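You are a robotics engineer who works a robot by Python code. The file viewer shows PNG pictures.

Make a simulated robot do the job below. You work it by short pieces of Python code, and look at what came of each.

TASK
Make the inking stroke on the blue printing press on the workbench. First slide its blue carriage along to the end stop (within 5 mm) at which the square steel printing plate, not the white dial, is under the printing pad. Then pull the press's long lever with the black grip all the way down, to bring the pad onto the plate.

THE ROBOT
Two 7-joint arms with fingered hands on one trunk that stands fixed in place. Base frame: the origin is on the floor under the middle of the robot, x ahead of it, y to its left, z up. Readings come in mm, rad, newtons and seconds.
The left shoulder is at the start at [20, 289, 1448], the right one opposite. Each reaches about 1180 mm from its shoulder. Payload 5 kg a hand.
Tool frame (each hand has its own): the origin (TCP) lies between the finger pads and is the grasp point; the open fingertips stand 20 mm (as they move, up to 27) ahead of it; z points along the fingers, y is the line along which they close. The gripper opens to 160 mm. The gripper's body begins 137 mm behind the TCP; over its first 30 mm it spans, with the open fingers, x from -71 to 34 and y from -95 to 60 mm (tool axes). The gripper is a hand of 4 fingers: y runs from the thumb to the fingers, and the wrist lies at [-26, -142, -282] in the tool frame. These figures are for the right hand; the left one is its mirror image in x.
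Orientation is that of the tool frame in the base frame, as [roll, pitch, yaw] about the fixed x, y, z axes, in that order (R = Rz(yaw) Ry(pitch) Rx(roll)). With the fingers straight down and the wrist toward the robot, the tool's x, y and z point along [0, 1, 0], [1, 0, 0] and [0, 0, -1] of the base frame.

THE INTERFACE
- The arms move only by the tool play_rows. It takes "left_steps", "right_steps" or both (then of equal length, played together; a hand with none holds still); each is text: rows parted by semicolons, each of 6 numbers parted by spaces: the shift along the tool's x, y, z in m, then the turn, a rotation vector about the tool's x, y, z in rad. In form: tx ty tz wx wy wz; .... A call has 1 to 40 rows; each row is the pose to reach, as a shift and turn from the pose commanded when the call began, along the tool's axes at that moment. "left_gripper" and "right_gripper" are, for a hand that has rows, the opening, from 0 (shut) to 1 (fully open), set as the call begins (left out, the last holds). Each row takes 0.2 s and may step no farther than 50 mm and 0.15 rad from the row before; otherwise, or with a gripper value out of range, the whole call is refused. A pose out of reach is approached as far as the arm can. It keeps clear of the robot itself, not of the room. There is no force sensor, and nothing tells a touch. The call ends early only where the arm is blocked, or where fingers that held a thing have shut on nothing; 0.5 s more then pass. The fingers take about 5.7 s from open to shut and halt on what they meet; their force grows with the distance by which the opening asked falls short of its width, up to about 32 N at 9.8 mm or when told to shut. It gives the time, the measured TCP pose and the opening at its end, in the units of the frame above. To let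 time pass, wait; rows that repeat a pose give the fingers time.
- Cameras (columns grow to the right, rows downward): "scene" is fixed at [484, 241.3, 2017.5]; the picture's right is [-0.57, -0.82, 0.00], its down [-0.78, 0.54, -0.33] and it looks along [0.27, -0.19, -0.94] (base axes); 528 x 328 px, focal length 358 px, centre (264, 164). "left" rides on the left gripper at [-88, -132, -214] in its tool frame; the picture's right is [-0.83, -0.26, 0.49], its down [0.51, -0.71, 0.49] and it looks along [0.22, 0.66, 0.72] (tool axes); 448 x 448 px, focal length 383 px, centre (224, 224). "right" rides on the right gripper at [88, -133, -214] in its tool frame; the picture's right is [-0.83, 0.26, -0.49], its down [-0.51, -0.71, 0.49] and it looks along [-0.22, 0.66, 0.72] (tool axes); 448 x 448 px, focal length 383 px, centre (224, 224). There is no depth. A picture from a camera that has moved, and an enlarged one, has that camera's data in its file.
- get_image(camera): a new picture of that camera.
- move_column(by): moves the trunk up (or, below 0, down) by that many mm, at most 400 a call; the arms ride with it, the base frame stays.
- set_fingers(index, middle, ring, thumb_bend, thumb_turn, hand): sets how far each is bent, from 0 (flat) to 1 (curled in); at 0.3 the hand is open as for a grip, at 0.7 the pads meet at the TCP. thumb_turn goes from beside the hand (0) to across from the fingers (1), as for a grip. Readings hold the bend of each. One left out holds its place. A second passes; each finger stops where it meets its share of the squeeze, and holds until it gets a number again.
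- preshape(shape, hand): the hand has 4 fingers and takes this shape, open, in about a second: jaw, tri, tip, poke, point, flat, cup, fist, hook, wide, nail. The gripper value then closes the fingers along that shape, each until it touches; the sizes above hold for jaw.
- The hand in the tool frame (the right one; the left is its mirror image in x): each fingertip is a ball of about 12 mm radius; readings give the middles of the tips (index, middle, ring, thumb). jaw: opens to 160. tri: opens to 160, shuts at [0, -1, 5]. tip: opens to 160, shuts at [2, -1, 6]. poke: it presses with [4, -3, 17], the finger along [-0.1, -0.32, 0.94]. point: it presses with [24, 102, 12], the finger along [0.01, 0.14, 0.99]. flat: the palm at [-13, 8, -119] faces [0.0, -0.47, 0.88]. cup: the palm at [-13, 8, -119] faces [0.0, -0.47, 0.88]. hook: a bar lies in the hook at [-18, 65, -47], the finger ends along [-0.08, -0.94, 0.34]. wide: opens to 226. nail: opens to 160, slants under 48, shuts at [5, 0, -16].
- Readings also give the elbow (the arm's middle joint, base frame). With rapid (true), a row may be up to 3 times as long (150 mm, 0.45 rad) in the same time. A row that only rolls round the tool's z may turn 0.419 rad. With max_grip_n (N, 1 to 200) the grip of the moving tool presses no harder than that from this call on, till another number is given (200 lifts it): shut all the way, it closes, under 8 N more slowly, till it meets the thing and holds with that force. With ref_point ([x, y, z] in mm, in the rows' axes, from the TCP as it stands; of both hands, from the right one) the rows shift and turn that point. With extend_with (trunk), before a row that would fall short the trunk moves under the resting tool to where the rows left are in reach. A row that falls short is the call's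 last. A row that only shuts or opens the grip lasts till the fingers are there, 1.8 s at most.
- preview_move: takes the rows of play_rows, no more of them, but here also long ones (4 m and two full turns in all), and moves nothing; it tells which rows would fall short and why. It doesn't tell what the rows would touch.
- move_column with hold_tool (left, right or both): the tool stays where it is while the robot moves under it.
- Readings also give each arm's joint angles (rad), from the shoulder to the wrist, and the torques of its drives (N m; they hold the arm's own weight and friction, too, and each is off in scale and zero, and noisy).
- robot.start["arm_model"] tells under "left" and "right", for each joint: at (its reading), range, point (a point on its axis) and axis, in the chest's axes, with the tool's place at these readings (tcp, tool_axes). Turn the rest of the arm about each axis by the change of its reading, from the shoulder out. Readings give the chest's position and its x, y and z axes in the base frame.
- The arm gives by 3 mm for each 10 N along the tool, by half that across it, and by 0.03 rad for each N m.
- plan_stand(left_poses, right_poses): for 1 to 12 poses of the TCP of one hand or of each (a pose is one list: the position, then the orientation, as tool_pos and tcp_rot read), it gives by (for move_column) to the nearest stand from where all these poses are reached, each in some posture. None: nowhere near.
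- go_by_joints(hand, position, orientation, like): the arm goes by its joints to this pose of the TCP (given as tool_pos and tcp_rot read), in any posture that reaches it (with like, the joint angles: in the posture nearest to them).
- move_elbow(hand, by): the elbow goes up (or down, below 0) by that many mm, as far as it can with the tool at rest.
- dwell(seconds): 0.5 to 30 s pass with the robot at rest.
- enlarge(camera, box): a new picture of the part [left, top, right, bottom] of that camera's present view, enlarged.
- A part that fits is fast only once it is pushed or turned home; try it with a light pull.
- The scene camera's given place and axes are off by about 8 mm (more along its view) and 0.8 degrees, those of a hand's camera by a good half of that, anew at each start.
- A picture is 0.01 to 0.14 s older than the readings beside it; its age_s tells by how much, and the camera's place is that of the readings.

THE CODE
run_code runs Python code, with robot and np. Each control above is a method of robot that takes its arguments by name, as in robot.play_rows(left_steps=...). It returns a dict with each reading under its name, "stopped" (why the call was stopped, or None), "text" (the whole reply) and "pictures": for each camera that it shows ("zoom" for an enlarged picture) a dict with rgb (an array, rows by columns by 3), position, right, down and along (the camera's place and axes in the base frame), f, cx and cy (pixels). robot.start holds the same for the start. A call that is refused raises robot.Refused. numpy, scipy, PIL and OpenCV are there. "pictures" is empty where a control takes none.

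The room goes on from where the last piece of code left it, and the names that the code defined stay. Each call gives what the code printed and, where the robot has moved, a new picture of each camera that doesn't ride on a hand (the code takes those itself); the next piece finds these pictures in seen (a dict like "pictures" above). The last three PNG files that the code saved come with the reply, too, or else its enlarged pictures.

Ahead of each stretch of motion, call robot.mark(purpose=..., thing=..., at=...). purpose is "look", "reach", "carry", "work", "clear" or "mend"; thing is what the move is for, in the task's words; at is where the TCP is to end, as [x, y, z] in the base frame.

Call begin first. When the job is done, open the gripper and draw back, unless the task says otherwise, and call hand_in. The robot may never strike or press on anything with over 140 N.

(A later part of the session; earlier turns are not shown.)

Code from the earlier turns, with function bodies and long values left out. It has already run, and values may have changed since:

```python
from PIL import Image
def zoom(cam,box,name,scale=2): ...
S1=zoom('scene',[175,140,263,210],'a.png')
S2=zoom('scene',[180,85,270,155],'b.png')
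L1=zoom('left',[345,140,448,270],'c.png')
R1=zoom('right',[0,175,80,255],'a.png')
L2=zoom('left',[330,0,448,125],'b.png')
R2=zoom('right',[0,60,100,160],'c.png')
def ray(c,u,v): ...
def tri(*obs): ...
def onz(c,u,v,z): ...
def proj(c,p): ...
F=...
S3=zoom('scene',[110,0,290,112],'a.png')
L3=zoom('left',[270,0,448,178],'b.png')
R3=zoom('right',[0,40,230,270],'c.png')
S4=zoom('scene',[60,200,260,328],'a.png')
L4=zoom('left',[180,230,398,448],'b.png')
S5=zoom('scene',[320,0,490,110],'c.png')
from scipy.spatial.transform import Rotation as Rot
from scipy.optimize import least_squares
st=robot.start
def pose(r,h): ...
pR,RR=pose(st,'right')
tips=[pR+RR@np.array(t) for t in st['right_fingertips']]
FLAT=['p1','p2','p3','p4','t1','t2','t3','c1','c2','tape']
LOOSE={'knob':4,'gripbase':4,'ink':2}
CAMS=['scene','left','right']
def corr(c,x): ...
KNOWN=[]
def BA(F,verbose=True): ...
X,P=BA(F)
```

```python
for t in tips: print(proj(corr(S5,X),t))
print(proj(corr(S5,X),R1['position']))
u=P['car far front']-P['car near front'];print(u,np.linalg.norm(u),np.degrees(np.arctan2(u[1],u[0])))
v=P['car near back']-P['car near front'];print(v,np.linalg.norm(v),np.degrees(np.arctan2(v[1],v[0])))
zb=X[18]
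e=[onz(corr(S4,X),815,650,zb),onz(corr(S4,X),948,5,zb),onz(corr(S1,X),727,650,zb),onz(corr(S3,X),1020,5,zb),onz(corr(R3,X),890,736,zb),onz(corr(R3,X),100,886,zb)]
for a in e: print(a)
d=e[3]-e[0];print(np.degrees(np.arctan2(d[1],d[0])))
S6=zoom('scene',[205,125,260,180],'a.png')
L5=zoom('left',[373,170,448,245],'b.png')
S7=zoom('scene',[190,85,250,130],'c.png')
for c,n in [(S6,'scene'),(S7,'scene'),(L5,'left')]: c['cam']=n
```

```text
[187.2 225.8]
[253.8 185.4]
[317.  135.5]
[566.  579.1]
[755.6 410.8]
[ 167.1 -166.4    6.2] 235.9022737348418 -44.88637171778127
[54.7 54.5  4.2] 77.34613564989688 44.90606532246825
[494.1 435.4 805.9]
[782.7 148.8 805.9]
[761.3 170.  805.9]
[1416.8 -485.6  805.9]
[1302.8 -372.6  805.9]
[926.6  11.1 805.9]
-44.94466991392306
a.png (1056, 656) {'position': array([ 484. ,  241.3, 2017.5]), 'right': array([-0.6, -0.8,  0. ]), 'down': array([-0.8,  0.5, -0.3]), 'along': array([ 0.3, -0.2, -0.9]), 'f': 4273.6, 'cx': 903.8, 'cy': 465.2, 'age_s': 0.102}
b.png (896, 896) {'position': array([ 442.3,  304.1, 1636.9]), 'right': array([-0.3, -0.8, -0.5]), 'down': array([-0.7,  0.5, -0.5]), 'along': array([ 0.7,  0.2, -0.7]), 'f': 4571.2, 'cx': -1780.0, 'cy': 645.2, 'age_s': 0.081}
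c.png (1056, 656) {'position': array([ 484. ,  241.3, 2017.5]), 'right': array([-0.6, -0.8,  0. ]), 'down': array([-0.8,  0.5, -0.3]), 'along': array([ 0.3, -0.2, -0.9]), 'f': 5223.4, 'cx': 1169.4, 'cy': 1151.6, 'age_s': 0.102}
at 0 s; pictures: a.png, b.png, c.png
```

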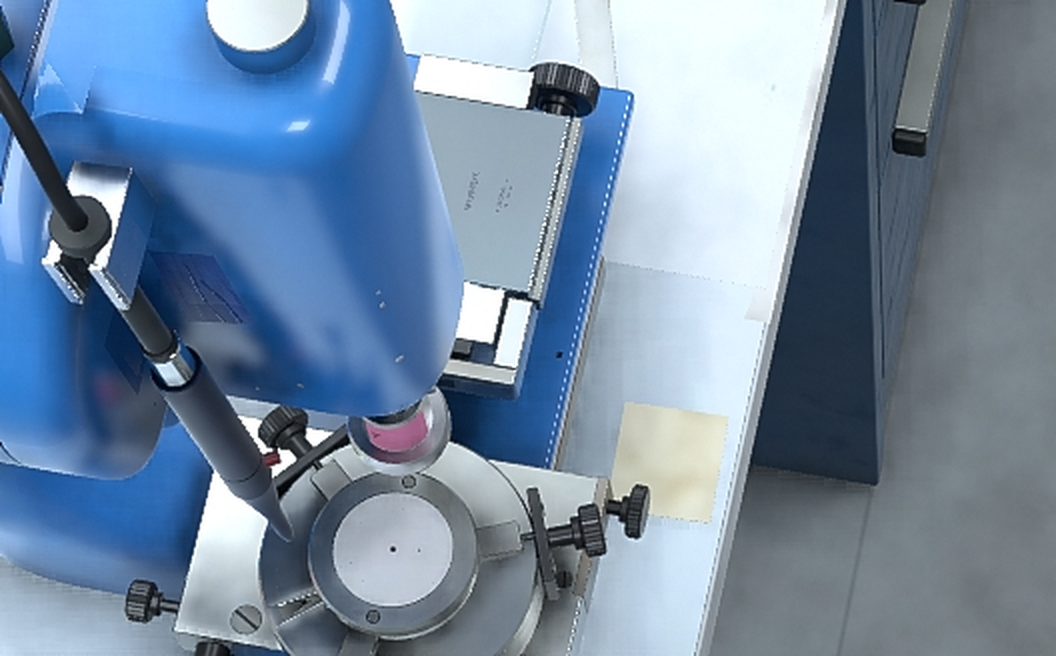

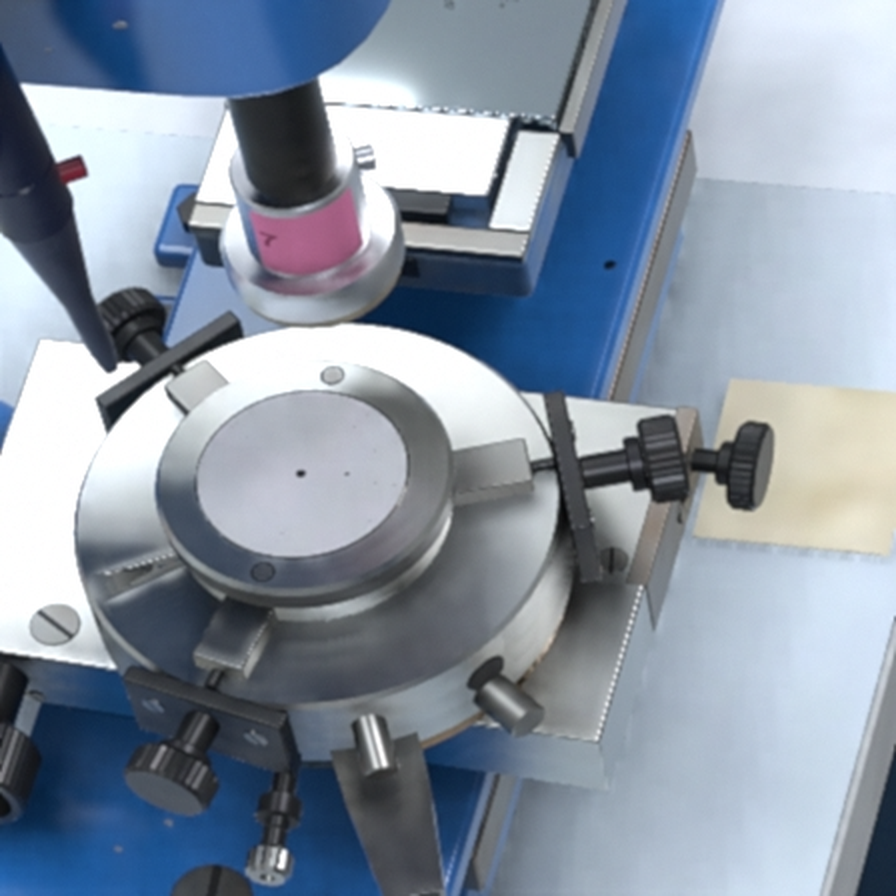

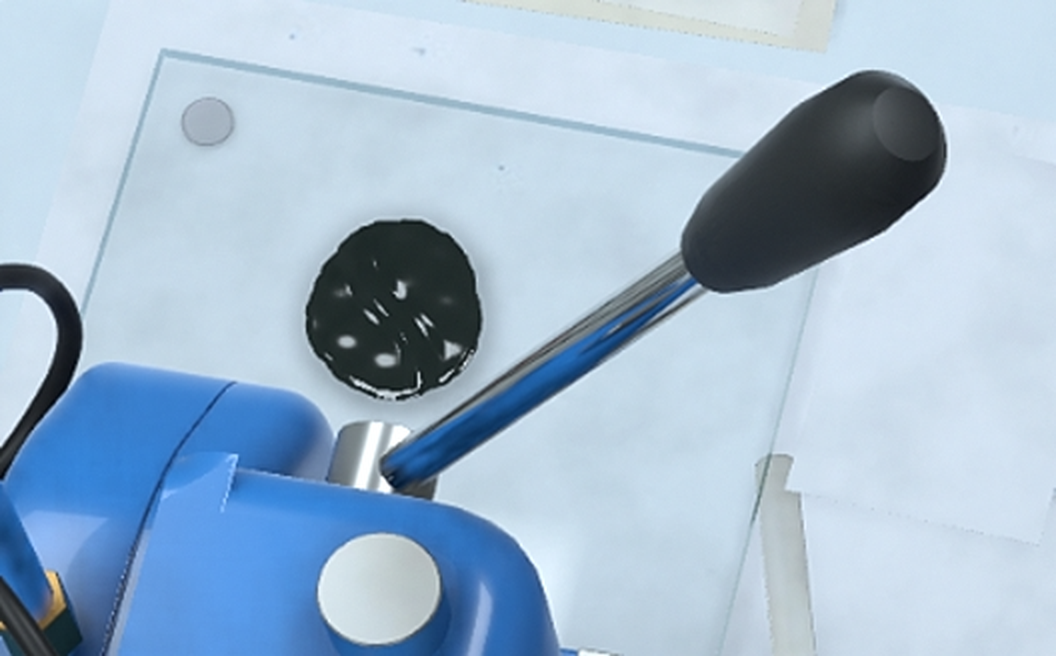

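```python
U=np.array([1,-1,0])/2**.5;V=np.array([1,1,0])/2**.5;Z=np.array([0,0,1.])
O=np.array([896.6,139.2,0]);B=np.array([U,V,Z]).T
def toP(p): return B.T@(np.array(p)-O)
def toB(q): return O+B@np.array(q,float)
def T(*obs):
    p,r=tri(*[(corr(c,X),u,v) for c,u,v in obs]);return toP(p),r
def onP(c,u,v,ax,val):
    o,d=ray(corr(c,X),u,v);o=toP(o);d=B.T@d;return o+d*(val-o[ax])/d[ax]
for k in list(P)[:17]: print(k,toP(P[k]))
print('block far back',T((R1,319,309),(S6,421,56)))
print('block far front',T((R1,363,470),(S6,533,71),(L1,707,98)))
print('block bottom',onP(R1,355,505,1,T((R1,363,470),(S6,533,71))[0][1]))
print('plate far back',onP(R1,240,288,2,892),'far front',onP(R1,312,550,2,892),'near front',onP(S6,527,291,2,892))
print('car far back',onP(R1,377,337,2,846.4),'car bottom',onP(R1,476,703,1,-25.3))
print('base far end',onP(R1,170,757,1,-25.3),onP(R1,165,789,1,-25.3),onP(R1,137,824,1,-25.3),T((R1,170,757),(L1,778,284),(S6,605,258)))
print('pad holder',T((S6,398,428),(L5,313,247)))
print('hub entry',onP(S7,396,472,0,43.7),'grip base',onP(S7,705,262,0,43.7),onP(L2,678,268,0,43.7),onP(L2,430,648,0,43.7))
print('pipe base',T((S2,160,392),(L3,328,570)))
print('gun top',T((S6,80,226),(L3,396,664)),'gun tip',T((S6,287,540),(L5,112,370)))
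S8=zoom('scene',[85,55,215,135],'a.png');L6=zoom('left',[200,0,360,160],'b.png');S8['cam']='scene';L6['cam']='left'
```

```text
dial [-25.4   1.3 911.4]
screw near [-78.9  11.2 850.7]
car near front [-86.  -25.8 840.1]
car near back [-85.9  51.4 844.3]
car far front [149.8 -25.3 846.4]
hole [ 61.5 -21.7 849.4]
screw table [-41.7  44.6 874.5]
cap [  -0.   -0. 1202.]
gripbase [  39.6  -56.3 1263.5]
griptip [  43.7  -91.1 1311.4]
ink [251.8 116.7 812.8]
text [ 90.8   6.7 892.5]
knob [135.8  -9.9 875. ]
base near front [-86.2 -23.1 812.7]
paper [-126.1  143.7  808.2]
paper2 [-66.6 112.5 806.1]
tape [ 65.4 -37.5 805.9]
block far back (array([130.8,  30.8, 891.3]), [0.4, 0.4])
block far front (array([130.3,  -3.1, 893.1]), [0.3, 0.4, 0.1])
block bottom [130.2  -3.1 880.5]
plate far back [119.5  36.6 892. ] far front [118.8 -16.9 892. ] near front [ 63.4 -15.5 892. ]
car far back [150.5  50.5 846.4] car bottom [150.3 -25.3 839.4]
base far end [ 99.5 -25.3 837.2] [ 99.8 -25.3 824.4] [ 96.2 -25.3 811.7] (array([ 98.8, -26.3, 838.3]), [0.7, 0.1, 0.6])
pad holder (array([ -2.4,   0.3, 947.2]), [0.2, 0.2])
hub entry [  43.7   14.3 1156.9] grip base [  43.7  -53.8 1256.3] [  43.7  -55.  1260.3] [  43.7    5.7 1169.6]
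pipe base (array([  -1.1,   70.9, 1169.1]), [0.8, 0.8])
gun top (array([ -46.2,   32.7, 1174.8]), [0.1, 0.1]) gun tip (array([-47.3,  15.8, 976.1]), [0.5, 0.5])
a.png (1056, 656) {'position': array([ 484. ,  241.3, 2017.5]), 'right': array([-0.6, -0.8,  0. ]), 'down': array([-0.8,  0.5, -0.3]), 'along': array([ 0.3, -0.2, -0.9]), 'f': 2910.6, 'cx': 1454.0, 'cy': 888.4, 'age_s': 0.102}
b.png (896, 896) {'position': array([ 442.3,  304.1, 1636.9]), 'right': array([-0.3, -0.8, -0.5]), 'down': array([-0.7,  0.5, -0.5]), 'along': array([ 0.7,  0.2, -0.7]), 'f': 2142.8, 'cx': 134.4, 'cy': 1254.4, 'age_s': 0.081}
at 0 s; pictures: a.png, b.png
```

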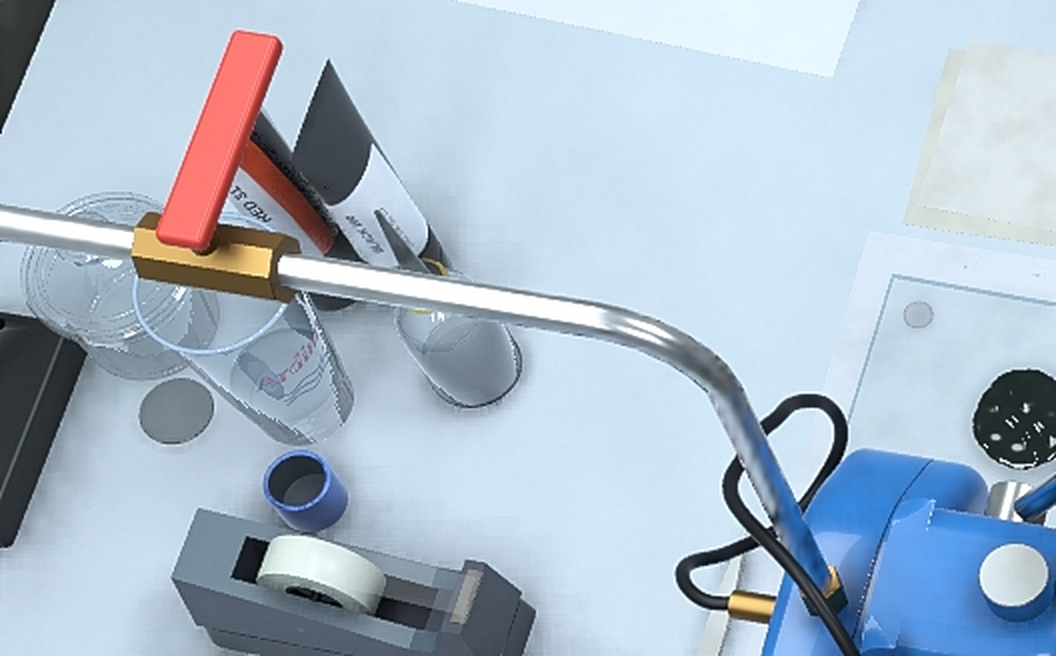

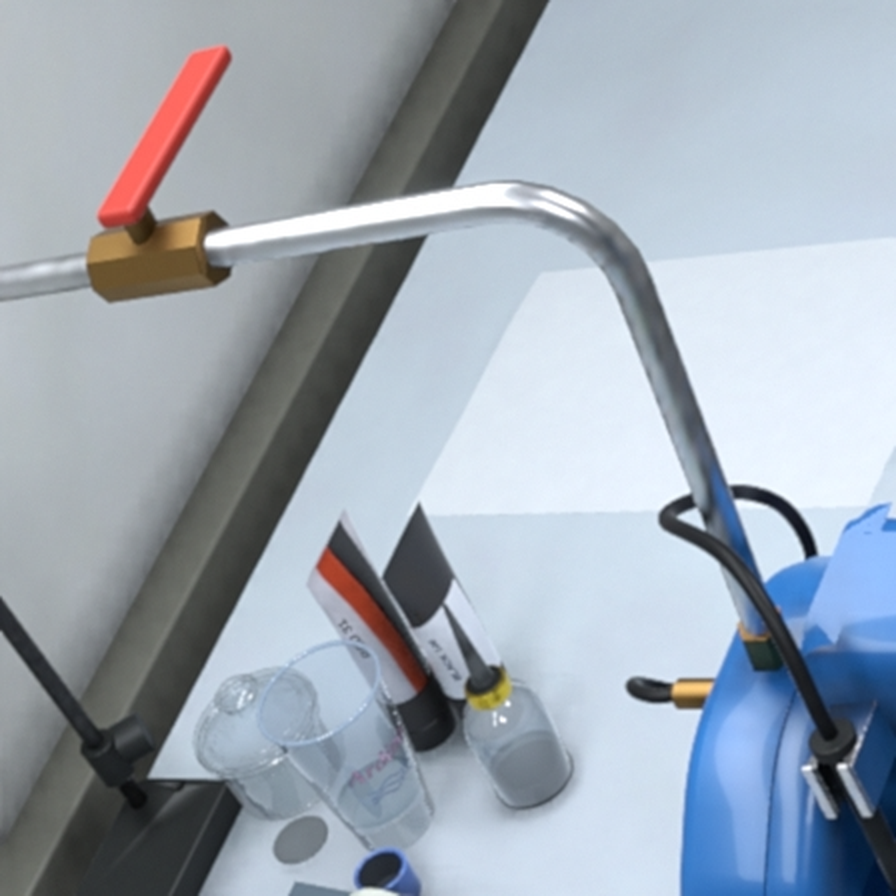

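```python
print('pipe',T((S8,285,272),(L6,215,248)),onP(S8,600,315,0,0),onP(S8,725,390,0,0))
AM=st['arm_model']
def fk(h,q,chest,cax):
    m=AM[h];R=np.eye(3);t=np.zeros(3);pts=[];axs=[]
    for i in range(7):
        p=np.array(m['point'][i]);a=np.array(m['axis'][i]);a=a/np.linalg.norm(a)
        pts.append(R@p+t);axs.append(R@a)
        Ri=Rot.from_rotvec(a*(q[i]-m['at'][i])).as_matrix()
        t=R@(p-Ri@p)+t;R=R@Ri
    C=np.array(cax).T
    return chest+C@(R@np.array(m['tcp'])+t),C@R@np.array(m['tool_axes']).T,[chest+C@p for p in pts],[C@a for a in axs]
ch0=np.array(st['chest position']);cax0=st['chest axes']
for h in ['left','right']:
    p,R,pts,_=fk(h,st[h+'_joint angles'],ch0,cax0);print(p,st[h+'_tool_pos'],pts[3],st[h+'_elbow'])
def ik(h,p,R,q0,dz,w=3):
    lo,hi=np.array(AM[h]['range']).T
    def r(q):
        a,b,_,_=fk(h,q,ch0+[0,0,dz],cax0)
        return np.r_[a-p,300*Rot.from_matrix(b@R.T).as_rotvec(),w*(q-q0)]
    s=least_squares(r,np.clip(q0,lo+.03,hi-.03),bounds=(lo+.02,hi-.02))
    return s.x,np.linalg.norm(s.fun[:6])
def handR(az,pitch,roll):
    # long axis of the hand h=0.6y+0.8z, n = back of the hand
    az,pitch,roll=np.radians([az,pitch,roll])
    h=np.array([np.cos(az)*np.cos(pitch),np.sin(az)*np.cos(pitch),-np.sin(pitch)])
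    n=np.array([np.cos(az)*np.sin(pitch),np.sin(az)*np.sin(pitch),np.cos(pitch)])
    n=Rot.from_rotvec(h*roll).apply(n)
    y=.6*h+.8*n;z=.8*h-.6*n
    return np.array([np.cross(y,z),y,z]).T
tipT=np.array([24,100,0.])
for dz in [-150,-250,-350]:
  for a in [(45,25,0),(45,25,40),(35,25,50),(30,30,60),(20,25,60)]:
    R=handR(*a);q=np.array(st['right_joint angles']);out=[]
    for uu in [170,50]:
        p=toB([uu,14,884])-R@tipT
        q,e=ik('right',p,R,q,dz);_,_,pts,_=fk('right',q,ch0+[0,0,dz],cax0)
        out.append((q.round(2).tolist(),round(e,1)))
    print(dz,a,'finger dir',(B.T@R@[0,.14,.99]).round(2).tolist(),out)
```

```text
pipe (array([  -1.6,  186.2, 1327.7]), [0.2, 0.2]) [   0.    96.4 1328.6] [   0.    69.4 1295.9]
[ 565.   388.8 1428.1] [573.4, 390.7, 1422.5] [ 108.8  681.2 1648.7] [107.7, 679.5, 1649.3]
[ 708.3 -201.4 1400.1] [717.5, -198.4, 1396.4] [ 194.4 -276.3 1861.1] [193.0, -275.5, 1860.5]
-150 (45, 25, 0) finger dir [0.0, 0.59, -0.81] [([1.5, -0.11, -0.23, 0.57, -1.26, 0.73, 1.1], np.float64(0.4)), ([1.71, -0.27, -0.16, 1.08, -0.89, 0.77, 0.69], np.float64(0.1))]
-150 (45, 25, 40) finger dir [-0.31, 0.64, -0.7] [([1.55, -0.08, -0.05, 0.73, -1.26, 0.69, 1.59], np.float64(0.4)), ([1.71, -0.21, -0.01, 1.15, -0.87, 0.73, 1.19], np.float64(0.1))]
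-150 (35, 25, 50) finger dir [-0.25, 0.72, -0.65] [([1.58, 0.12, 0.54, 1.0, -0.98, 0.37, 0.98], np.float64(0.3)), ([1.71, -0.04, 0.39, 1.29, -0.48, 0.59, 0.71], np.float64(0.1))]
-150 (30, 30, 60) finger dir [-0.24, 0.72, -0.65] [([1.62, 0.12, 0.62, 1.1, -0.41, 0.28, 0.6], np.float64(0.1)), ([1.73, -0.02, 0.51, 1.35, -0.12, 0.52, 0.52], np.float64(0.0))]
-150 (20, 25, 60) finger dir [-0.09, 0.8, -0.59] [([1.66, -0.06, 0.39, 1.14, -0.09, 0.55, 0.67], np.float64(0.1)), ([1.73, -0.19, 0.41, 1.35, 0.11, 0.75, 0.59], np.float64(0.0))]
-250 (45, 25, 0) finger dir [0.0, 0.59, -0.81] [([1.74, -0.1, -0.13, 0.82, -1.33, 0.72, 1.08], np.float64(0.3)), ([1.92, -0.24, -0.07, 1.22, -0.98, 0.73, 0.73], np.float64(0.1))]
-250 (45, 25, 40) finger dir [-0.31, 0.64, -0.7] [([1.77, -0.05, 0.03, 0.95, -1.33, 0.66, 1.58], np.float64(0.3)), ([1.92, -0.19, 0.06, 1.3, -0.93, 0.69, 1.23], np.float64(0.1))]
-250 (35, 25, 50) finger dir [-0.25, 0.72, -0.65] [([1.68, 0.28, 0.8, 1.17, -0.67, 0.2, 0.47], np.float64(0.2)), ([1.83, 0.12, 0.61, 1.44, -0.32, 0.47, 0.36], np.float64(0.1))]
-250 (30, 30, 60) finger dir [-0.24, 0.72, -0.65] [([1.82, 0.14, 0.57, 1.24, -0.26, 0.25, 0.56], np.float64(0.1)), ([1.94, -0.02, 0.5, 1.48, -0.03, 0.47, 0.53], np.float64(0.0))]
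-250 (20, 25, 60) finger dir [-0.09, 0.8, -0.59] [([1.86, -0.05, 0.39, 1.3, -0.01, 0.52, 0.66], np.float64(0.1)), ([1.95, -0.2, 0.41, 1.49, 0.19, 0.7, 0.62], np.float64(0.0))]
-350 (45, 25, 0) finger dir [0.0, 0.59, -0.81] [([1.91, -0.11, -0.13, 0.92, -1.41, 0.73, 1.18], np.float64(0.3)), ([2.09, -0.25, -0.06, 1.3, -1.08, 0.71, 0.87], np.float64(0.1))]
-350 (45, 25, 40) finger dir [-0.31, 0.64, -0.7] [([1.66, 0.4, 1.1, 1.06, -0.25, -0.2, -0.39], np.float64(0.2)), ([1.8, 0.36, 0.94, 1.39, -0.15, 0.1, -0.34], np.float64(0.0))]
-350 (35, 25, 50) finger dir [-0.25, 0.72, -0.65] [([1.86, 0.29, 0.75, 1.27, -0.47, 0.15, 0.37], np.float64(0.1)), ([2.01, 0.13, 0.61, 1.53, -0.21, 0.4, 0.34], np.float64(0.0))]
-350 (30, 30, 60) finger dir [-0.24, 0.72, -0.65] [([2.0, 0.13, 0.54, 1.32, -0.15, 0.17, 0.53], np.float64(0.1)), ([2.13, -0.03, 0.49, 1.55, 0.04, 0.37, 0.56], np.float64(0.0))]
-350 (20, 25, 60) finger dir [-0.09, 0.8, -0.59] [([2.05, -0.06, 0.38, 1.39, 0.06, 0.44, 0.66], np.float64(0.0)), ([2.15, -0.22, 0.4, 1.58, 0.25, 0.6, 0.66], np.float64(0.0))]
at 0 s; pictures: none, as the robot has not moved
```

```python
def onT(c,u,v,x):
    o,d=ray(corr(c,X),u,v);o=RR.T@(o-pR);d=RR.T@d;return o+d*(x-o[0])/d[0]
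for n,(a,b,x) in dict(mcp=(333,68,25),pip=(236,170,25),dip=(193,215,25),mpip=(258,40,-5),mdip=(225,125,-5),tb=(620,200,20),tm=(555,425,18),ti=(550,538,15),cam=(830,410,105),wr=(852,164,25)).items(): print(n,onT(S5,a,b,x))
HUB=np.array([43.7,19.4,1149.5])
def dvec(a): a=np.radians(a);return np.array([0,-np.sin(a),np.cos(a)])
def tvec(a): a=np.radians(a);return np.array([0,-np.cos(a),-np.sin(a)])
def leverpose(a,b,r=170,hub=None):
    hub=HUB if hub is None else hub
    b=np.radians(b);u=np.array([1.,0,0]);t=tvec(a)
    z=u*np.cos(b)+t*np.sin(b);y=u*np.sin(b)-t*np.cos(b)
    return toB(hub+r*dvec(a)),B@np.array([np.cross(y,z),y,z]).T
for dz in [-150,-250]:
  for b in [0,15]:
    q=np.array(st['left_joint angles']);print(dz,b)
    for a in [34,60,90,120,140]:
        p,R=leverpose(a,b);q,e=ik('left',p,R,q,dz);_,_,pts,_=fk('left',q,ch0+[0,0,dz],cax0)
        print('  ',a,q.round(2).tolist(),round(e,1),'elbow',pts[3],'wrist',toP(pts[5]))
```

```text
mcp [  25.    47.8 -119. ]
pip [ 25.   69.4 -54.6]
dip [ 25.   80.5 -21.6]
mpip [ -5.   99.1 -67.4]
mdip [ -5.  101.3 -26.1]
tb [  20.   -49.5 -154. ]
tm [ 18.  -67.6 -70.1]
ti [ 15.  -85.6 -26.8]
cam [ 105.  -149.3 -247.6]
wr [  25.   -97.  -216.8]
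-150 0
   34 [1.73, 0.59, 1.11, 1.76, -0.56, 1.15, 0.15] 0.2 elbow [ 407.3  512.4 1344.4] wrist [-238.2 -179.3 1189.1]
   60 [1.68, 0.51, 0.95, 1.68, -0.92, 1.3, 0.02] 0.0 elbow [ 424.6  483.5 1320. ] wrist [-238.2 -176.3 1097.9]
   90 [1.61, 0.41, 0.77, 1.46, -1.26, 1.42, -0.13] 0.0 elbow [ 440.7  446.9 1290.3] wrist [-238.2 -124.2 1007. ]
   120 [1.54, 0.32, 0.61, 1.12, -1.52, 1.5, -0.26] 0.0 elbow [ 450.4  411.1 1255.9] wrist [-238.2  -33.8  954.3]
   140 [1.48, 0.26, 0.5, 0.84, -1.65, 1.53, -0.33] 0.0 elbow [ 452.2  388.9 1226.5] wrist [-238.2   36.2  947.9]
-150 15
   34 [1.93, 0.62, 0.92, 1.73, 2.49, -0.82, -2.73] 0.1 elbow [ 383.   529.2 1410.1] wrist [-265.6 -114.3 1232.5]
   60 [1.9, 0.54, 0.79, 1.74, 2.27, -1.04, -2.98] 0.0 elbow [ 403.6  498.8 1401.9] wrist [-265.5 -137.3 1165.3]
   90 [2.0, 0.02, 0.13, 1.64, 2.4, -1.59, -2.98] 0.1 elbow [ 440.9  294.  1454. ] wrist [-265.5 -124.1 1084.9]
   120 [1.74, -0.38, -0.51, 1.4, 2.77, -1.9, -2.98] 10.3 elbow [ 441.   139.3 1338.2] wrist [-264.   -61.4 1021.5]
   140 [1.54, -0.38, -0.88, 1.15, 2.84, -1.89, -2.98] 48.9 elbow [ 444.7  148.5 1263.6] wrist [-255.1   18.7 1025.6]
-250 0
   34 [1.75, 0.65, 1.31, 1.79, -0.42, 1.02, -0.04] 0.2 elbow [ 393.1  532.5 1257.7] wrist [-238.3 -179.2 1189.1]
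   60 [1.7, 0.61, 1.16, 1.76, -0.86, 1.12, -0.11] 0.0 elbow [ 404.2  519.2 1235.4] wrist [-238.2 -176.3 1097.9]
   90 [1.67, 0.54, 0.97, 1.59, -1.3, 1.21, -0.19] 0.0 elbow [ 417.6  497.5 1219. ] wrist [-238.2 -124.3 1007. ]
   120 [1.65, 0.46, 0.79, 1.3, -1.64, 1.3, -0.27] 0.0 elbow [ 432.2  468.  1206.7] wrist [-238.2  -33.8  954.3]
   140 [1.63, 0.4, 0.69, 1.07, -1.82, 1.36, -0.33] 0.0 elbow [ 441.4  445.2 1195.9] wrist [-238.2   36.2  947.9]
-250 15
   34 [1.11, 0.59, 2.3, 1.73, 0.16, 0.51, -1.21] 0.3 elbow [ 376.3  519.  1048.7] wrist [-265.6 -114.4 1232.7]
   60 [0.99, 0.58, 2.3, 1.78, -0.17, 0.33, -1.4] 0.0 elbow [ 357.3  514.5 1004.4] wrist [-265.5 -137.3 1165.4]
   90 [0.83, 0.54, 2.38, 1.72, -0.49, 0.01, -1.7] 0.0 elbow [328.9 499.2 948.1] wrist [-265.5 -124.3 1084.9]
   120 [0.74, 0.49, 2.47, 1.56, -0.65, -0.36, -2.12] 0.1 elbow [313.6 482.1 917.7] wrist [-265.5  -72.7 1021.8]
   140 [0.76, 0.48, 2.5, 1.41, -0.73, -0.59, -2.4] 0.0 elbow [320.5 476.4 921.2] wrist [-265.5  -23.4  998. ]
at 0 s; pictures: none, as the robot has not moved
```

```python
from scipy.spatial.transform import Slerp
from scipy.interpolate import CubicSpline
CAMT={}
for h,c in [('left',L1),('right',R1)]:
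    p,R=pose(st,h);cc=corr(c,X)
    CAMT[h]=(R.T@(cc['position']-p),R.T@np.array([cc['right'],cc['down'],cc['along']]).T)
def camat(h,p,R):
    a,M=CAMT[h];M=R@M
    return dict(position=p+R@a,right=M[:,0],down=M[:,1],along=M[:,2],f=382.6,cx=224,cy=224)
def bez(P,s):
    P=[np.array(p,float) for p in P]
    while len(P)>1: P=[a+(b-a)*s for a,b in zip(P,P[1:])]
    return P[0]
def slerp(Ra,Rb,s): return Ra@Rot.from_rotvec(s*Rot.from_matrix(Ra.T@Rb).as_rotvec()).as_matrix()
def sm(s): s=np.clip(s,0,1);return s*s*(3-2*s)
RP=handR(40,32,40);print('finger',(B.T@RP@[0,.14,.99]).round(2).tolist())
DZ=-200
p0=pR+[0,0,DZ];print(toP(p0),toP(p0+RR@tipT))
def appr(s,p0=p0,R0=RR):
    R=slerp(R0,RP,1-(1-min(1,s/0.8))**2)
    t0=p0+R0@tipT
    tip=bez([t0,toB([185,-130,1130]),toB([172,0,1000]),toB([160,20,884])],s)
    return tip-R@tipT,R
q=np.array(st['right_joint angles'])
for s in np.linspace(0,1,11):
    p,R=appr(s);q,e=ik('right',p,R,q,DZ);c=camat('right',p,R)
    print(round(s,1),toP(p+R@tipT),q.round(2).tolist(),round(e,1),'cam',toP(c['position']),[proj(c,toB(x)).round().tolist() for x in [HUB,[0,0,920],[130,14,892],[44,-91,1311]]])
for n,x in dict(midtip=[-19,10,-30],ring=[-60,40,-40],ringk=[-80,60,-110],thumb=[20,-70,-50],cam=[105,-150,-247],pip=[24,90,-60]).items(): print(n,toP(p+R@x))
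for b in [0,10,20]:
  pl,Rl=pose(st,'left');pl=pl+[0,0,DZ];q=np.array(st['left_joint angles']);pg,Rg=leverpose(34.3,b)
  for s in np.linspace(0,1,30): q,e=ik('left',pl+(pg-pl)*s,slerp(Rl,Rg,s),q,DZ)
  for a in np.arange(35,141,5):
    q,e=ik('left',*leverpose(a,b),q,DZ)
    if a%35==0: print(b,a,q.round(2).tolist(),round(e,1))
```

```text
finger [-0.26, 0.57, -0.78]
[ 112.1 -365.4 1196.4] [ 165.7 -277.6 1196.5]
0.0 [ 165.7 -277.6 1196.5] [2.8, -0.02, 0.12, 1.75, -0.23, -0.41, 0.29] 0.0 cam [ -45.6 -397.4 1409.7] [[-11.0, -27.0], [-53.0, 142.0], [45.0, 145.0], [44.0, -171.0]]
0.1 [ 170.6 -234.  1174.7] [2.69, 0.1, 0.18, 1.72, -0.22, -0.3, 0.25] 0.0 cam [ -18.5 -389.7 1385.6] [[10.0, 23.0], [-19.0, 192.0], [77.0, 188.0], [39.0, -140.0]]
0.2 [ 173.7 -191.9 1149.6] [2.56, 0.2, 0.26, 1.67, -0.23, -0.2, 0.21] 0.0 cam [   4.9 -377.4 1353.5] [[25.0, 53.0], [6.0, 229.0], [103.0, 220.0], [31.0, -142.0]]
0.3 [ 175.3 -152.  1121.6] [2.42, 0.28, 0.36, 1.61, -0.25, -0.14, 0.16] 0.0 cam [  24.2 -361.3 1316.1] [[35.0, 67.0], [25.0, 257.0], [126.0, 244.0], [13.0, -179.0]]
0.4 [ 175.5 -114.8 1091.2] [2.26, 0.34, 0.47, 1.53, -0.28, -0.09, 0.11] 0.0 cam [  39.  -342.4 1275.6] [[39.0, 65.0], [38.0, 275.0], [146.0, 259.0], [-20.0, -265.0]]
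0.5 [ 174.6  -81.  1058.8] [2.11, 0.38, 0.59, 1.44, -0.31, -0.07, 0.06] 0.0 cam [  49.5 -321.9 1234.1] [[36.0, 48.0], [44.0, 286.0], [161.0, 267.0], [-79.0, -432.0]]
0.6 [ 172.7  -50.9 1025. ] [1.96, 0.39, 0.71, 1.34, -0.34, -0.06, 0.0] 0.0 cam [  55.7 -300.9 1193. ] [[28.0, 14.0], [46.0, 289.0], [174.0, 268.0], [-189.0, -769.0]]
0.7 [170.2 -25.2 990.1] [1.83, 0.37, 0.81, 1.24, -0.36, -0.07, -0.04] 0.0 cam [  58.  -280.4 1153.5] [[13.0, -42.0], [42.0, 282.0], [184.0, 260.0], [-446.0, -1621.0]]
0.8 [167.1  -4.5 954.7] [1.73, 0.34, 0.87, 1.15, -0.38, -0.08, -0.08] 0.0 cam [  56.4 -261.4 1116.5] [[-6.0, -126.0], [35.0, 266.0], [192.0, 245.0], [-1880.0, -6683.0]]
0.9 [163.6  10.8 919.1] [1.64, 0.31, 0.92, 1.06, -0.4, -0.08, -0.11] 0.0 cam [  53.  -246.1 1081. ] [[-30.0, -245.0], [25.0, 240.0], [199.0, 222.0], [1691.0, 6127.0]]
1.0 [160.  20. 884.] [1.56, 0.28, 0.98, 0.99, -0.42, -0.09, -0.15] 0.0 cam [  49.4 -236.9 1045.9] [[-62.0, -408.0], [13.0, 202.0], [205.0, 191.0], [753.0, 2793.0]]
midtip [149.3 -82.2 866.8]
ring [200.4 -79.9 858.7]
ringk [ 251.  -105.   908.7]
thumb [  80.8 -138.5  888.2]
cam [  39.9 -258.8 1078.7]
pip [174.9 -15.9 930.8]
0 35 [1.56, 0.66, 1.44, 1.79, -0.55, 1.01, -0.1] 0.0
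0 70 [1.5, 0.61, 1.25, 1.68, -1.15, 1.09, -0.17] 0.0
0 105 [1.49, 0.53, 1.04, 1.39, -1.64, 1.2, -0.22] 0.0
0 140 [1.48, 0.42, 0.87, 0.97, -1.98, 1.32, -0.3] 0.0
10 35 [1.44, 0.73, 1.67, 1.77, -0.48, 0.67, -0.27] 0.0
10 70 [1.34, 0.71, 1.58, 1.74, -1.14, 0.69, -0.32] 0.0
10 105 [1.35, 0.67, 1.38, 1.54, -1.74, 0.78, -0.29] 0.0
10 140 [1.41, 0.6, 1.19, 1.24, -2.16, 0.92, -0.37] 0.0
20 35 [1.33, 0.74, 1.91, 1.7, -0.14, 0.37, -0.68] 0.0
20 70 [1.11, 0.7, 2.0, 1.76, -0.71, 0.28, -0.88] 0.0
20 105 [0.68, 0.46, 2.52, 1.66, -1.19, -0.23, -1.38] 0.0
20 140 [0.68, 0.44, 2.55, 1.43, -0.89, -0.53, -2.32] 0.0
at 0 s; pictures: none, as the robot has not moved
```

```python
CMD={}
def rows(h,poses):
    p0,R0=CMD[h]
    return '; '.join(' '.join('%.5f'%v for v in np.r_[R0.T@(p-p0)/1000,Rot.from_matrix(R0.T@R).as_rotvec()]) for p,R in poses)
def show(r,hs=('left','right')):
    print('t',r['time'],'stopped',r['stopped'])
    for h in hs:
        p,R=pose(r,h)
        print(h,'P',toP(p),'err',B.T@(p-CMD[h][0]),'rot err',(B.T@Rot.from_matrix(R@CMD[h][1].T).as_rotvec()).round(4).tolist(),'w',r[h+'_grip_width'])
        print('  q',r[h+'_joint angles'],'tq',r[h+'_joint torques']);print('  tips',r[h+'_fingertips'],r[h+'_bend'])
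def play(left=None,right=None,**kw):
    global last
    a={}
    if left: a['left_steps']=rows('left',left)
    if right: a['right_steps']=rows('right',right)
    last=robot.play_rows(**a,**kw)
    if left: CMD['left']=left[-1]
    if right: CMD['right']=right[-1]
    show(last,[h for h,x in [('left',left),('right',right)] if x])
    if last['stopped']: print(last['text'])
    return last
robot.mark(purpose='reach',thing='blue carriage of the printing press',at=[float(v) for v in appr(1)[0]])
r=robot.preshape(shape='point',hand='right')
r=robot.move_column(by=DZ);print(r['text'])
for h in ['left','right']: CMD[h]=pose(r,h)
A0=CMD['right']
print(robot.preview_move(right_steps=rows('right',[appr(s,*A0) for s in np.linspace(0,1,21)[1:]]+[(toB([48,20,884])-RP@tipT,RP)]))['text'])
```

```text
time: 4.7
left_tool_pos: [572.7, 390.3, 1222.9]
left_tcp_rot: [-3.14, 0.002, 1.57]
left_grip_width: 159.8
left_shape: jaw
left_bend: [0.3, 0.3, 0.3, 0.3, 0.97]
left_fingertips: [[-11.3, 91.4, 4.6], [18.8, 91.8, 6.1], [48.6, 93.3, 0.2], [0.6, -92.8, 2.8]]
left_joint angles: [2.841, 1.112, 0.73, 2.084, 1.676, 1.213, -2.302]
left_joint torques: [25.82, -21.88, 23.46, -12.72, -2.77, -2.88, 0.19]
left_elbow: [106.8, 678.5, 1448.3]
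right_tool_pos: [714.7, -199.4, 1196.7]
right_tcp_rot: [-3.141, 0.003, 1.569]
right_grip_width: 0.0
right_shape: point
right_bend: [0.28, 1.0, 1.0, 1.0, 0.87]
right_fingertips: [[23.9, 100.3, -0.5], [-17.5, -12.1, -89.6], [-44.6, -14.8, -97.9], [29.1, 48.5, -42.1]]
right_joint angles: [2.819, -0.017, 0.122, 1.778, -0.23, -0.403, 0.297]
right_joint torques: [37.8, 2.11, 2.0, -22.13, 0.15, 3.34, 0.08]
right_elbow: [194.4, -277.1, 1661.6]
trunk travel left (down, up): [-250.0, 440.0]
chest position: [8.5, 2.8, 1247.9]
chest axes: [[1.0, 0.0, -0.0059], [0.0, 1.0, -0.0022], [0.0059, 0.0022, 1.0]]
every row is in reach
right fingertips at the last pose, as now bent (base frame): [[944.0, 121.0, 886.0], [837.0, 20.0, 914.0], [840.0, -8.0, 904.0], [889.0, 93.0, 912.0]]
at 5 s; pictures: scene
```

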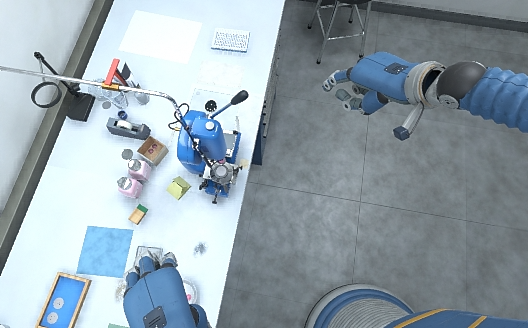

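```python
play(right=[appr(0.4*sm(s),*A0) for s in np.linspace(0,1,13)[1:]])
r=robot.get_image(camera='right')['pictures']['right'];Image.fromarray(r['rgb']).resize((896,896),Image.LANCZOS).save('a.png')
R4=zoom('right',[0,0,140,140],'b.png');R5=zoom('right',[0,180,190,370],'c.png');R4['cam']=R5['cam']='right'
```

```text
t 8.3 stopped None
right P [ 130.9 -205.6 1067.4] err [-1.3 -0.   0.8] rot err [0.0013, 0.0023, -0.0002] w 0.0
  q [2.29, 0.349, 0.464, 1.566, -0.253, -0.073, 0.093] tq [51.4, -2.18, 17.84, -16.49, 0.53, 4.03, -0.09]
  tips [[23.9, 100.3, -0.5], [-17.5, -12.1, -89.6], [-44.6, -14.8, -97.9], [29.1, 48.5, -42.1]] [0.28, 1.0, 1.0, 1.0, 0.87]
b.png (896, 896) {'position': array([ 682.2, -131.9, 1277.6]), 'right': array([ 0.4, -0.9,  0.1]), 'down': array([-0.6, -0.3, -0.8]), 'along': array([ 0.7,  0.2, -0.6]), 'f': 2448.8, 'cx': 1433.6, 'cy': 1433.6, 'age_s': 0.102}
c.png (896, 896) {'position': array([ 682.2, -131.9, 1277.6]), 'right': array([ 0.4, -0.9,  0.1]), 'down': array([-0.6, -0.3, -0.8]), 'along': array([ 0.7,  0.2, -0.6]), 'f': 1804.4, 'cx': 1056.4, 'cy': 207.4, 'age_s': 0.102}
at 8 s; pictures: scene, a.png, b.png, c.png
```

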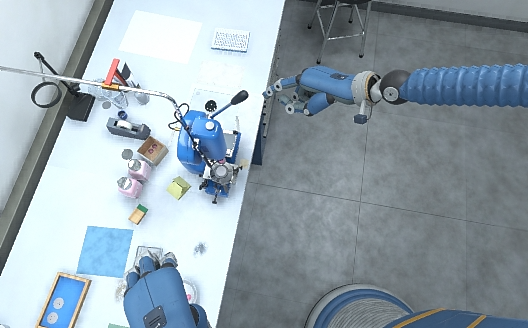

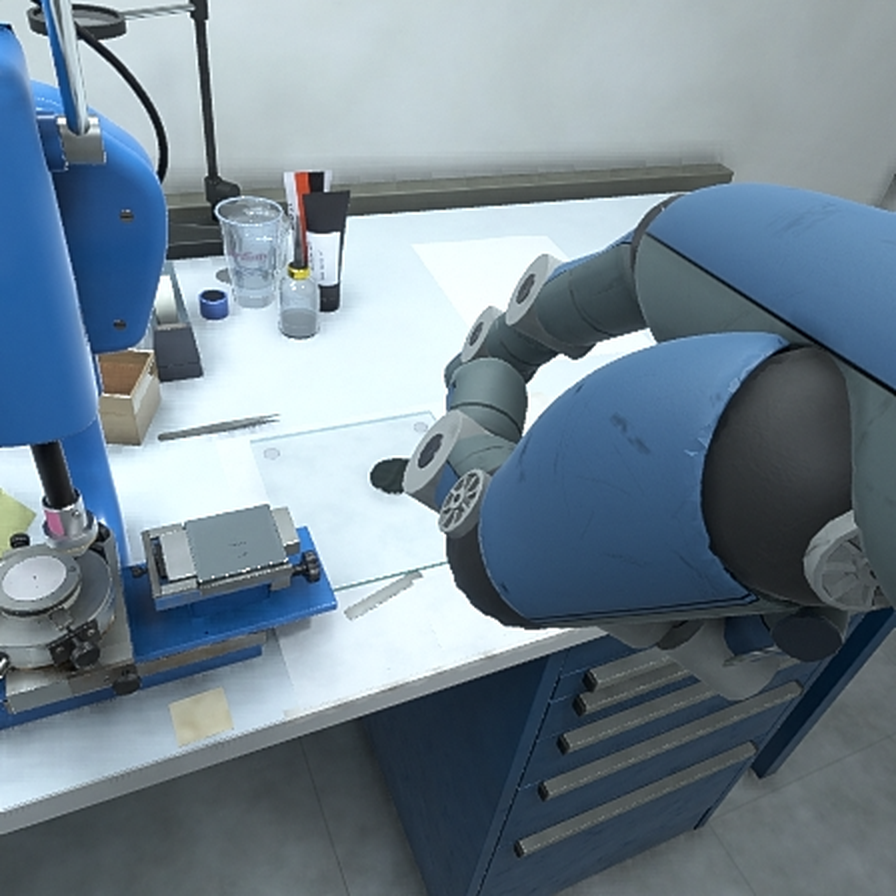

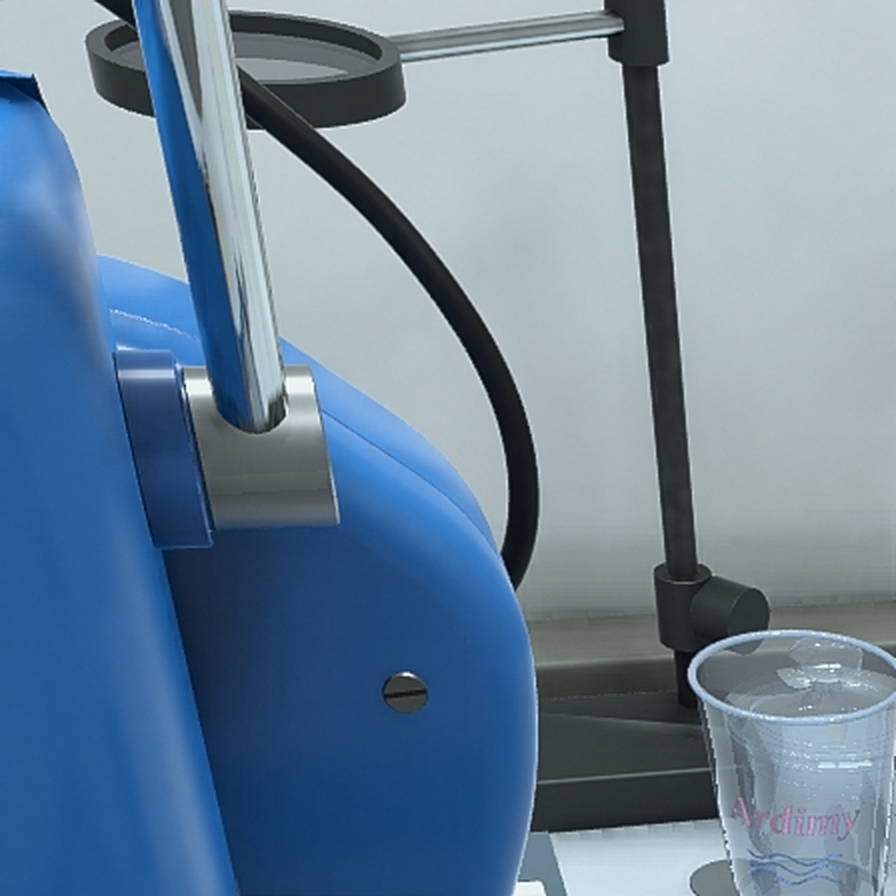

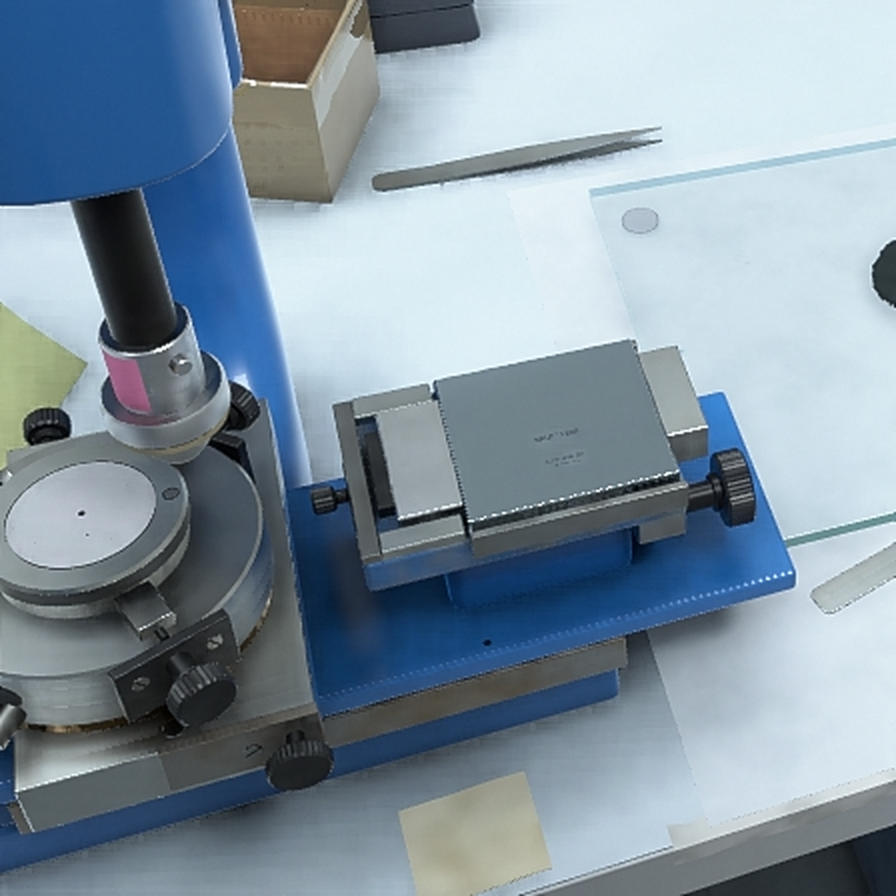

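```python
R6=dict(r);R6['f']*=2;R6['cx']*=2;R6['cy']*=2;R6['cam']='right'
F['dial'].append((R5,81,513));F['hole'].append((R5,487,642));F['text'].append((R5,557,435));F['car far front'].append((R5,796,572))
F['tape'].append((R5,525,772));F['paper2'].append((R5,85,361));F['p3'].append((R6,411,244))
F['blk1']=[(R1,319,309),(S6,421,56),(R5,678,346)];F['blk2']=[(R1,363,470),(S6,533,71),(L1,707,98),(R5,708,426)]
F['g3']=[(R3,75,488),(R5,640,220)];F['g4']=[(R3,40,461),(R5,590,189)];F['tw']=[(R2,216,783),(R5,661,128)]
F['tape2']=[(S1,811,187),(R5,551,868)];F['tape3']=[(S6,621,470),(R5,400,810)];F.pop('tape3')
F['griptip'].append((S7,906,124))
X,P=BA(F,False)
for k in ['dial','text','blk1','blk2','knob','car far front','car near front','hole','cap','griptip']: print(k,toP(P[k]))
print(np.linalg.norm(P['p1']-P['p2']),np.linalg.norm(P['p3']-P['p2']))
print('entry',T((S7,396,472),(R4,255,410)))
print('hub end',T((S7,388,424),(R4,326,444)))
print('blk bottom',onP(R5,706,455,1,toP(P['blk2'])[1]),'pad bottom',onP(R5,180,463,1,0))
```

```text
cost 2064.7205398139236 94 bench 789.7025680891941 3.331074954295238
scene [  5.2 -12.9  -4.1] [-0.87, -0.74, 2.28]
left [ 3.   0.3 -4.2] [0.15, 0.44, 2.36]
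right [ -4.4  -6.2 -23.6] [-2.11, 0.52, 0.21]
dial [-37.3  -9.4 905.8]
text [ 80.8  -6.4 885. ]
blk1 [122.1  16.7 883.9]
blk2 [121.5 -16.7 884.2]
knob [126.5 -23.7 865. ]
car far front [142.2 -38.3 831.4]
car near front [-95.3 -29.3 832.4]
hole [ 51.8 -32.6 835. ]
cap [   2.2  -10.9 1192.2]
griptip [  28.9 -109.6 1330. ]
297.2810861170347 215.76361977945396
entry (array([  36.8,   -1.6, 1163.3]), [0.6, 0.6])
hub end (array([  46.4,    2.6, 1157.9]), [2.6, 2.6])
blk bottom [121.2 -16.7 871.5] pad bottom [-14.9   0.  902.5]
at 8 s; pictures: none, as the robot has not moved
```

```python
F0={k:[o for o in v if o[0] is not R5 and o[0] is not R6] for k,v in F.items()};F0={k:v for k,v in F0.items() if len(v)>1}
X,P=BA(F0,False)
for k,v in F.items():
    for c,a,b in v:
        if (c is R5 or c is R6):
            print(k,(proj(corr(c,X),P[k])-[a,b]) if k in P else T(*v))
print(camat('right',*pose(last,'right')),corr(R5,X)['position'])
```

```text
cost 10.626138624467744 72 bench 805.7137932611856 11.023081118995444
scene [-4.2 -1.5 -5.1] [0.44, -0.62, -0.03]
left [ 1.5 -0.6 -0.7] [-0.32, 0.29, -0.21]
right [-1.   0.7 -0.7] [-0.14, 0.13, 0.11]
dial [ -3.7 -16.9]
car far front [ -1.9 -11.8]
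hole [ -3.9 -15.7]
text [  0.7 -11.7]
paper2 [-89.8 125.4]
tape [ -3.4 -14.8]
p3 [ 0.2 -2.2]
blk1 [-1.1 -9.7]
blk2 [ -2.  -11.8]
g3 (array([158. , 191.6, 794.8]), [0.9, 0.9])
g4 (array([142.2, 207.3, 801.8]), [0.7, 0.7])
tw (array([179. , 239.7, 799.7]), [0.7, 0.7])
tape2 (array([ 67.6, -68.9, 798.6]), [1.6, 1.6])
{'position': array([ 680.7, -130.1, 1276.7]), 'right': array([ 0.4, -0.9,  0.1]), 'down': array([-0.6, -0.3, -0.8]), 'along': array([ 0.7,  0.2, -0.6]), 'f': 382.6, 'cx': 224, 'cy': 224} [ 680.9 -131.4 1277.4]
at 8 s; pictures: none, as the robot has not moved
```

```python
F['paper2']=F['paper2'][:2]
X,P=BA(F,False)
O=np.array([*P['cap'][:2],0]);print(O)
for k in ['dial','text','blk1','blk2','knob','car far front','car near front','hole','cap','griptip','gripbase']: print(k,toP(P[k]))
print(np.linalg.norm(P['p1']-P['p2']),np.linalg.norm(P['p3']-P['p2']))
print('entry',T((S7,396,472),(R4,255,410)))
print('blk bottom',onP(R5,706,455,1,toP(P['blk2'])[1]),'pad bottom',onP(R5,180,463,1,0))
print('pad holder',T((S6,398,428),(L5,313,247),(R5,153,372)))
for t in tips: print(proj(corr(S5,X),t))
```

```text
cost 16.612571925085682 92 bench 798.6187762518231 3.229890454035963
scene [-5.2 -2.7 -4.2] [0.3, -0.51, -0.33]
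left [3.1 0.8 0.2] [-0.57, 0.34, -0.42]
right [-0.5  0.5  2.3] [-0.24, -0.03, -0.2]
[897.2 139.1   0. ]
dial [-25.8   0.1 903.9]
text [ 89.9   5.6 887. ]
blk1 [130.1  29.9 886.4]
blk2 [129.7  -3.9 887.3]
knob [135.2 -10.9 869.2]
car far front [149.6 -26.2 840.1]
car near front [-87.  -27.8 833.5]
hole [ 61.7 -22.9 841.3]
cap [   0.     0.  1196.4]
griptip [  43.7  -91.  1307.8]
gripbase [  40.1  -56.1 1258.4]
297.62353037335265 210.54935583730241
entry (array([  43.6,   14.2, 1151.6]), [0.1, 0.1])
blk bottom [129.2  -3.9 875.2] pad bottom [ -1.7   0.  913.9]
pad holder (array([ -3.5,  -0.8, 944.4]), [0.8, 1.8, 2.6])
[190.3 225.5]
[257.2 185.4]
[320.8 135.7]
[567.4 581.9]
at 8 s; pictures: none, as the robot has not moved
```

```python
pa,Ra=CMD['right'];t0=pa+Ra@tipT
def appr2(s):
    R=slerp(Ra,RP,1-(1-min(1,s/0.8))**2)
    tip=bez([t0,toB([172,-45,1030]),toB([166,19,940]),toB([155,19,880])],s)
    return tip-R@tipT,R
robot.mark(purpose='reach',thing='blue carriage of the printing press',at=[float(v) for v in appr2(1)[0]])
play(right=[appr2(sm(s)) for s in np.linspace(0,1,15)[1:]])
def tipP(r,h='right',i=0):
    p,R=pose(r,h);return toP(p+R@np.array(r[h+'_fingertips'][i]))
print(tipP(last))
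def pic(h,name):
    r=dict(robot.get_image(camera=h)['pictures'][h]);Image.fromarray(r['rgb']).resize((896,896),Image.LANCZOS).save(name)
    r['f']*=2;r['cx']*=2;r['cy']*=2;r['cam']=h;return r
def zm(cam,box,name):
    z=dict(robot.enlarge(camera=cam,box=[int(b) for b in box])['pictures']['zoom'])
    im=Image.fromarray(z['rgb']);im.resize((im.width*2,im.height*2),Image.LANCZOS).save(name)
    z['f']*=2;z['cx']*=2;z['cy']*=2;z['cam']=cam;return z
Ra1=pic('right','a.png');Ra2=zm('right',[90,130,240,280],'b.png');Sa=zm('scene',[195,110,295,175],'c.png')
```

```text
t 11.3 stopped None
right P [112.5 -68.9 849.1] err [-1.6  0.4  2.4] rot err [0.0018, 0.0041, 0.0027] w 0.0
  q [1.585, 0.297, 0.955, 1.049, -0.386, -0.052, -0.161] tq [58.1, -0.33, 21.36, -6.34, 0.47, 3.08, -0.21]
  tips [[23.9, 100.3, -0.5], [-17.5, -12.1, -89.6], [-44.6, -14.8, -97.9], [29.1, 48.5, -42.1]] [0.28, 1.0, 1.0, 1.0, 0.87]
[153.7  19.4 882.8]
at 11 s; pictures: scene, a.png, b.png, c.png
```

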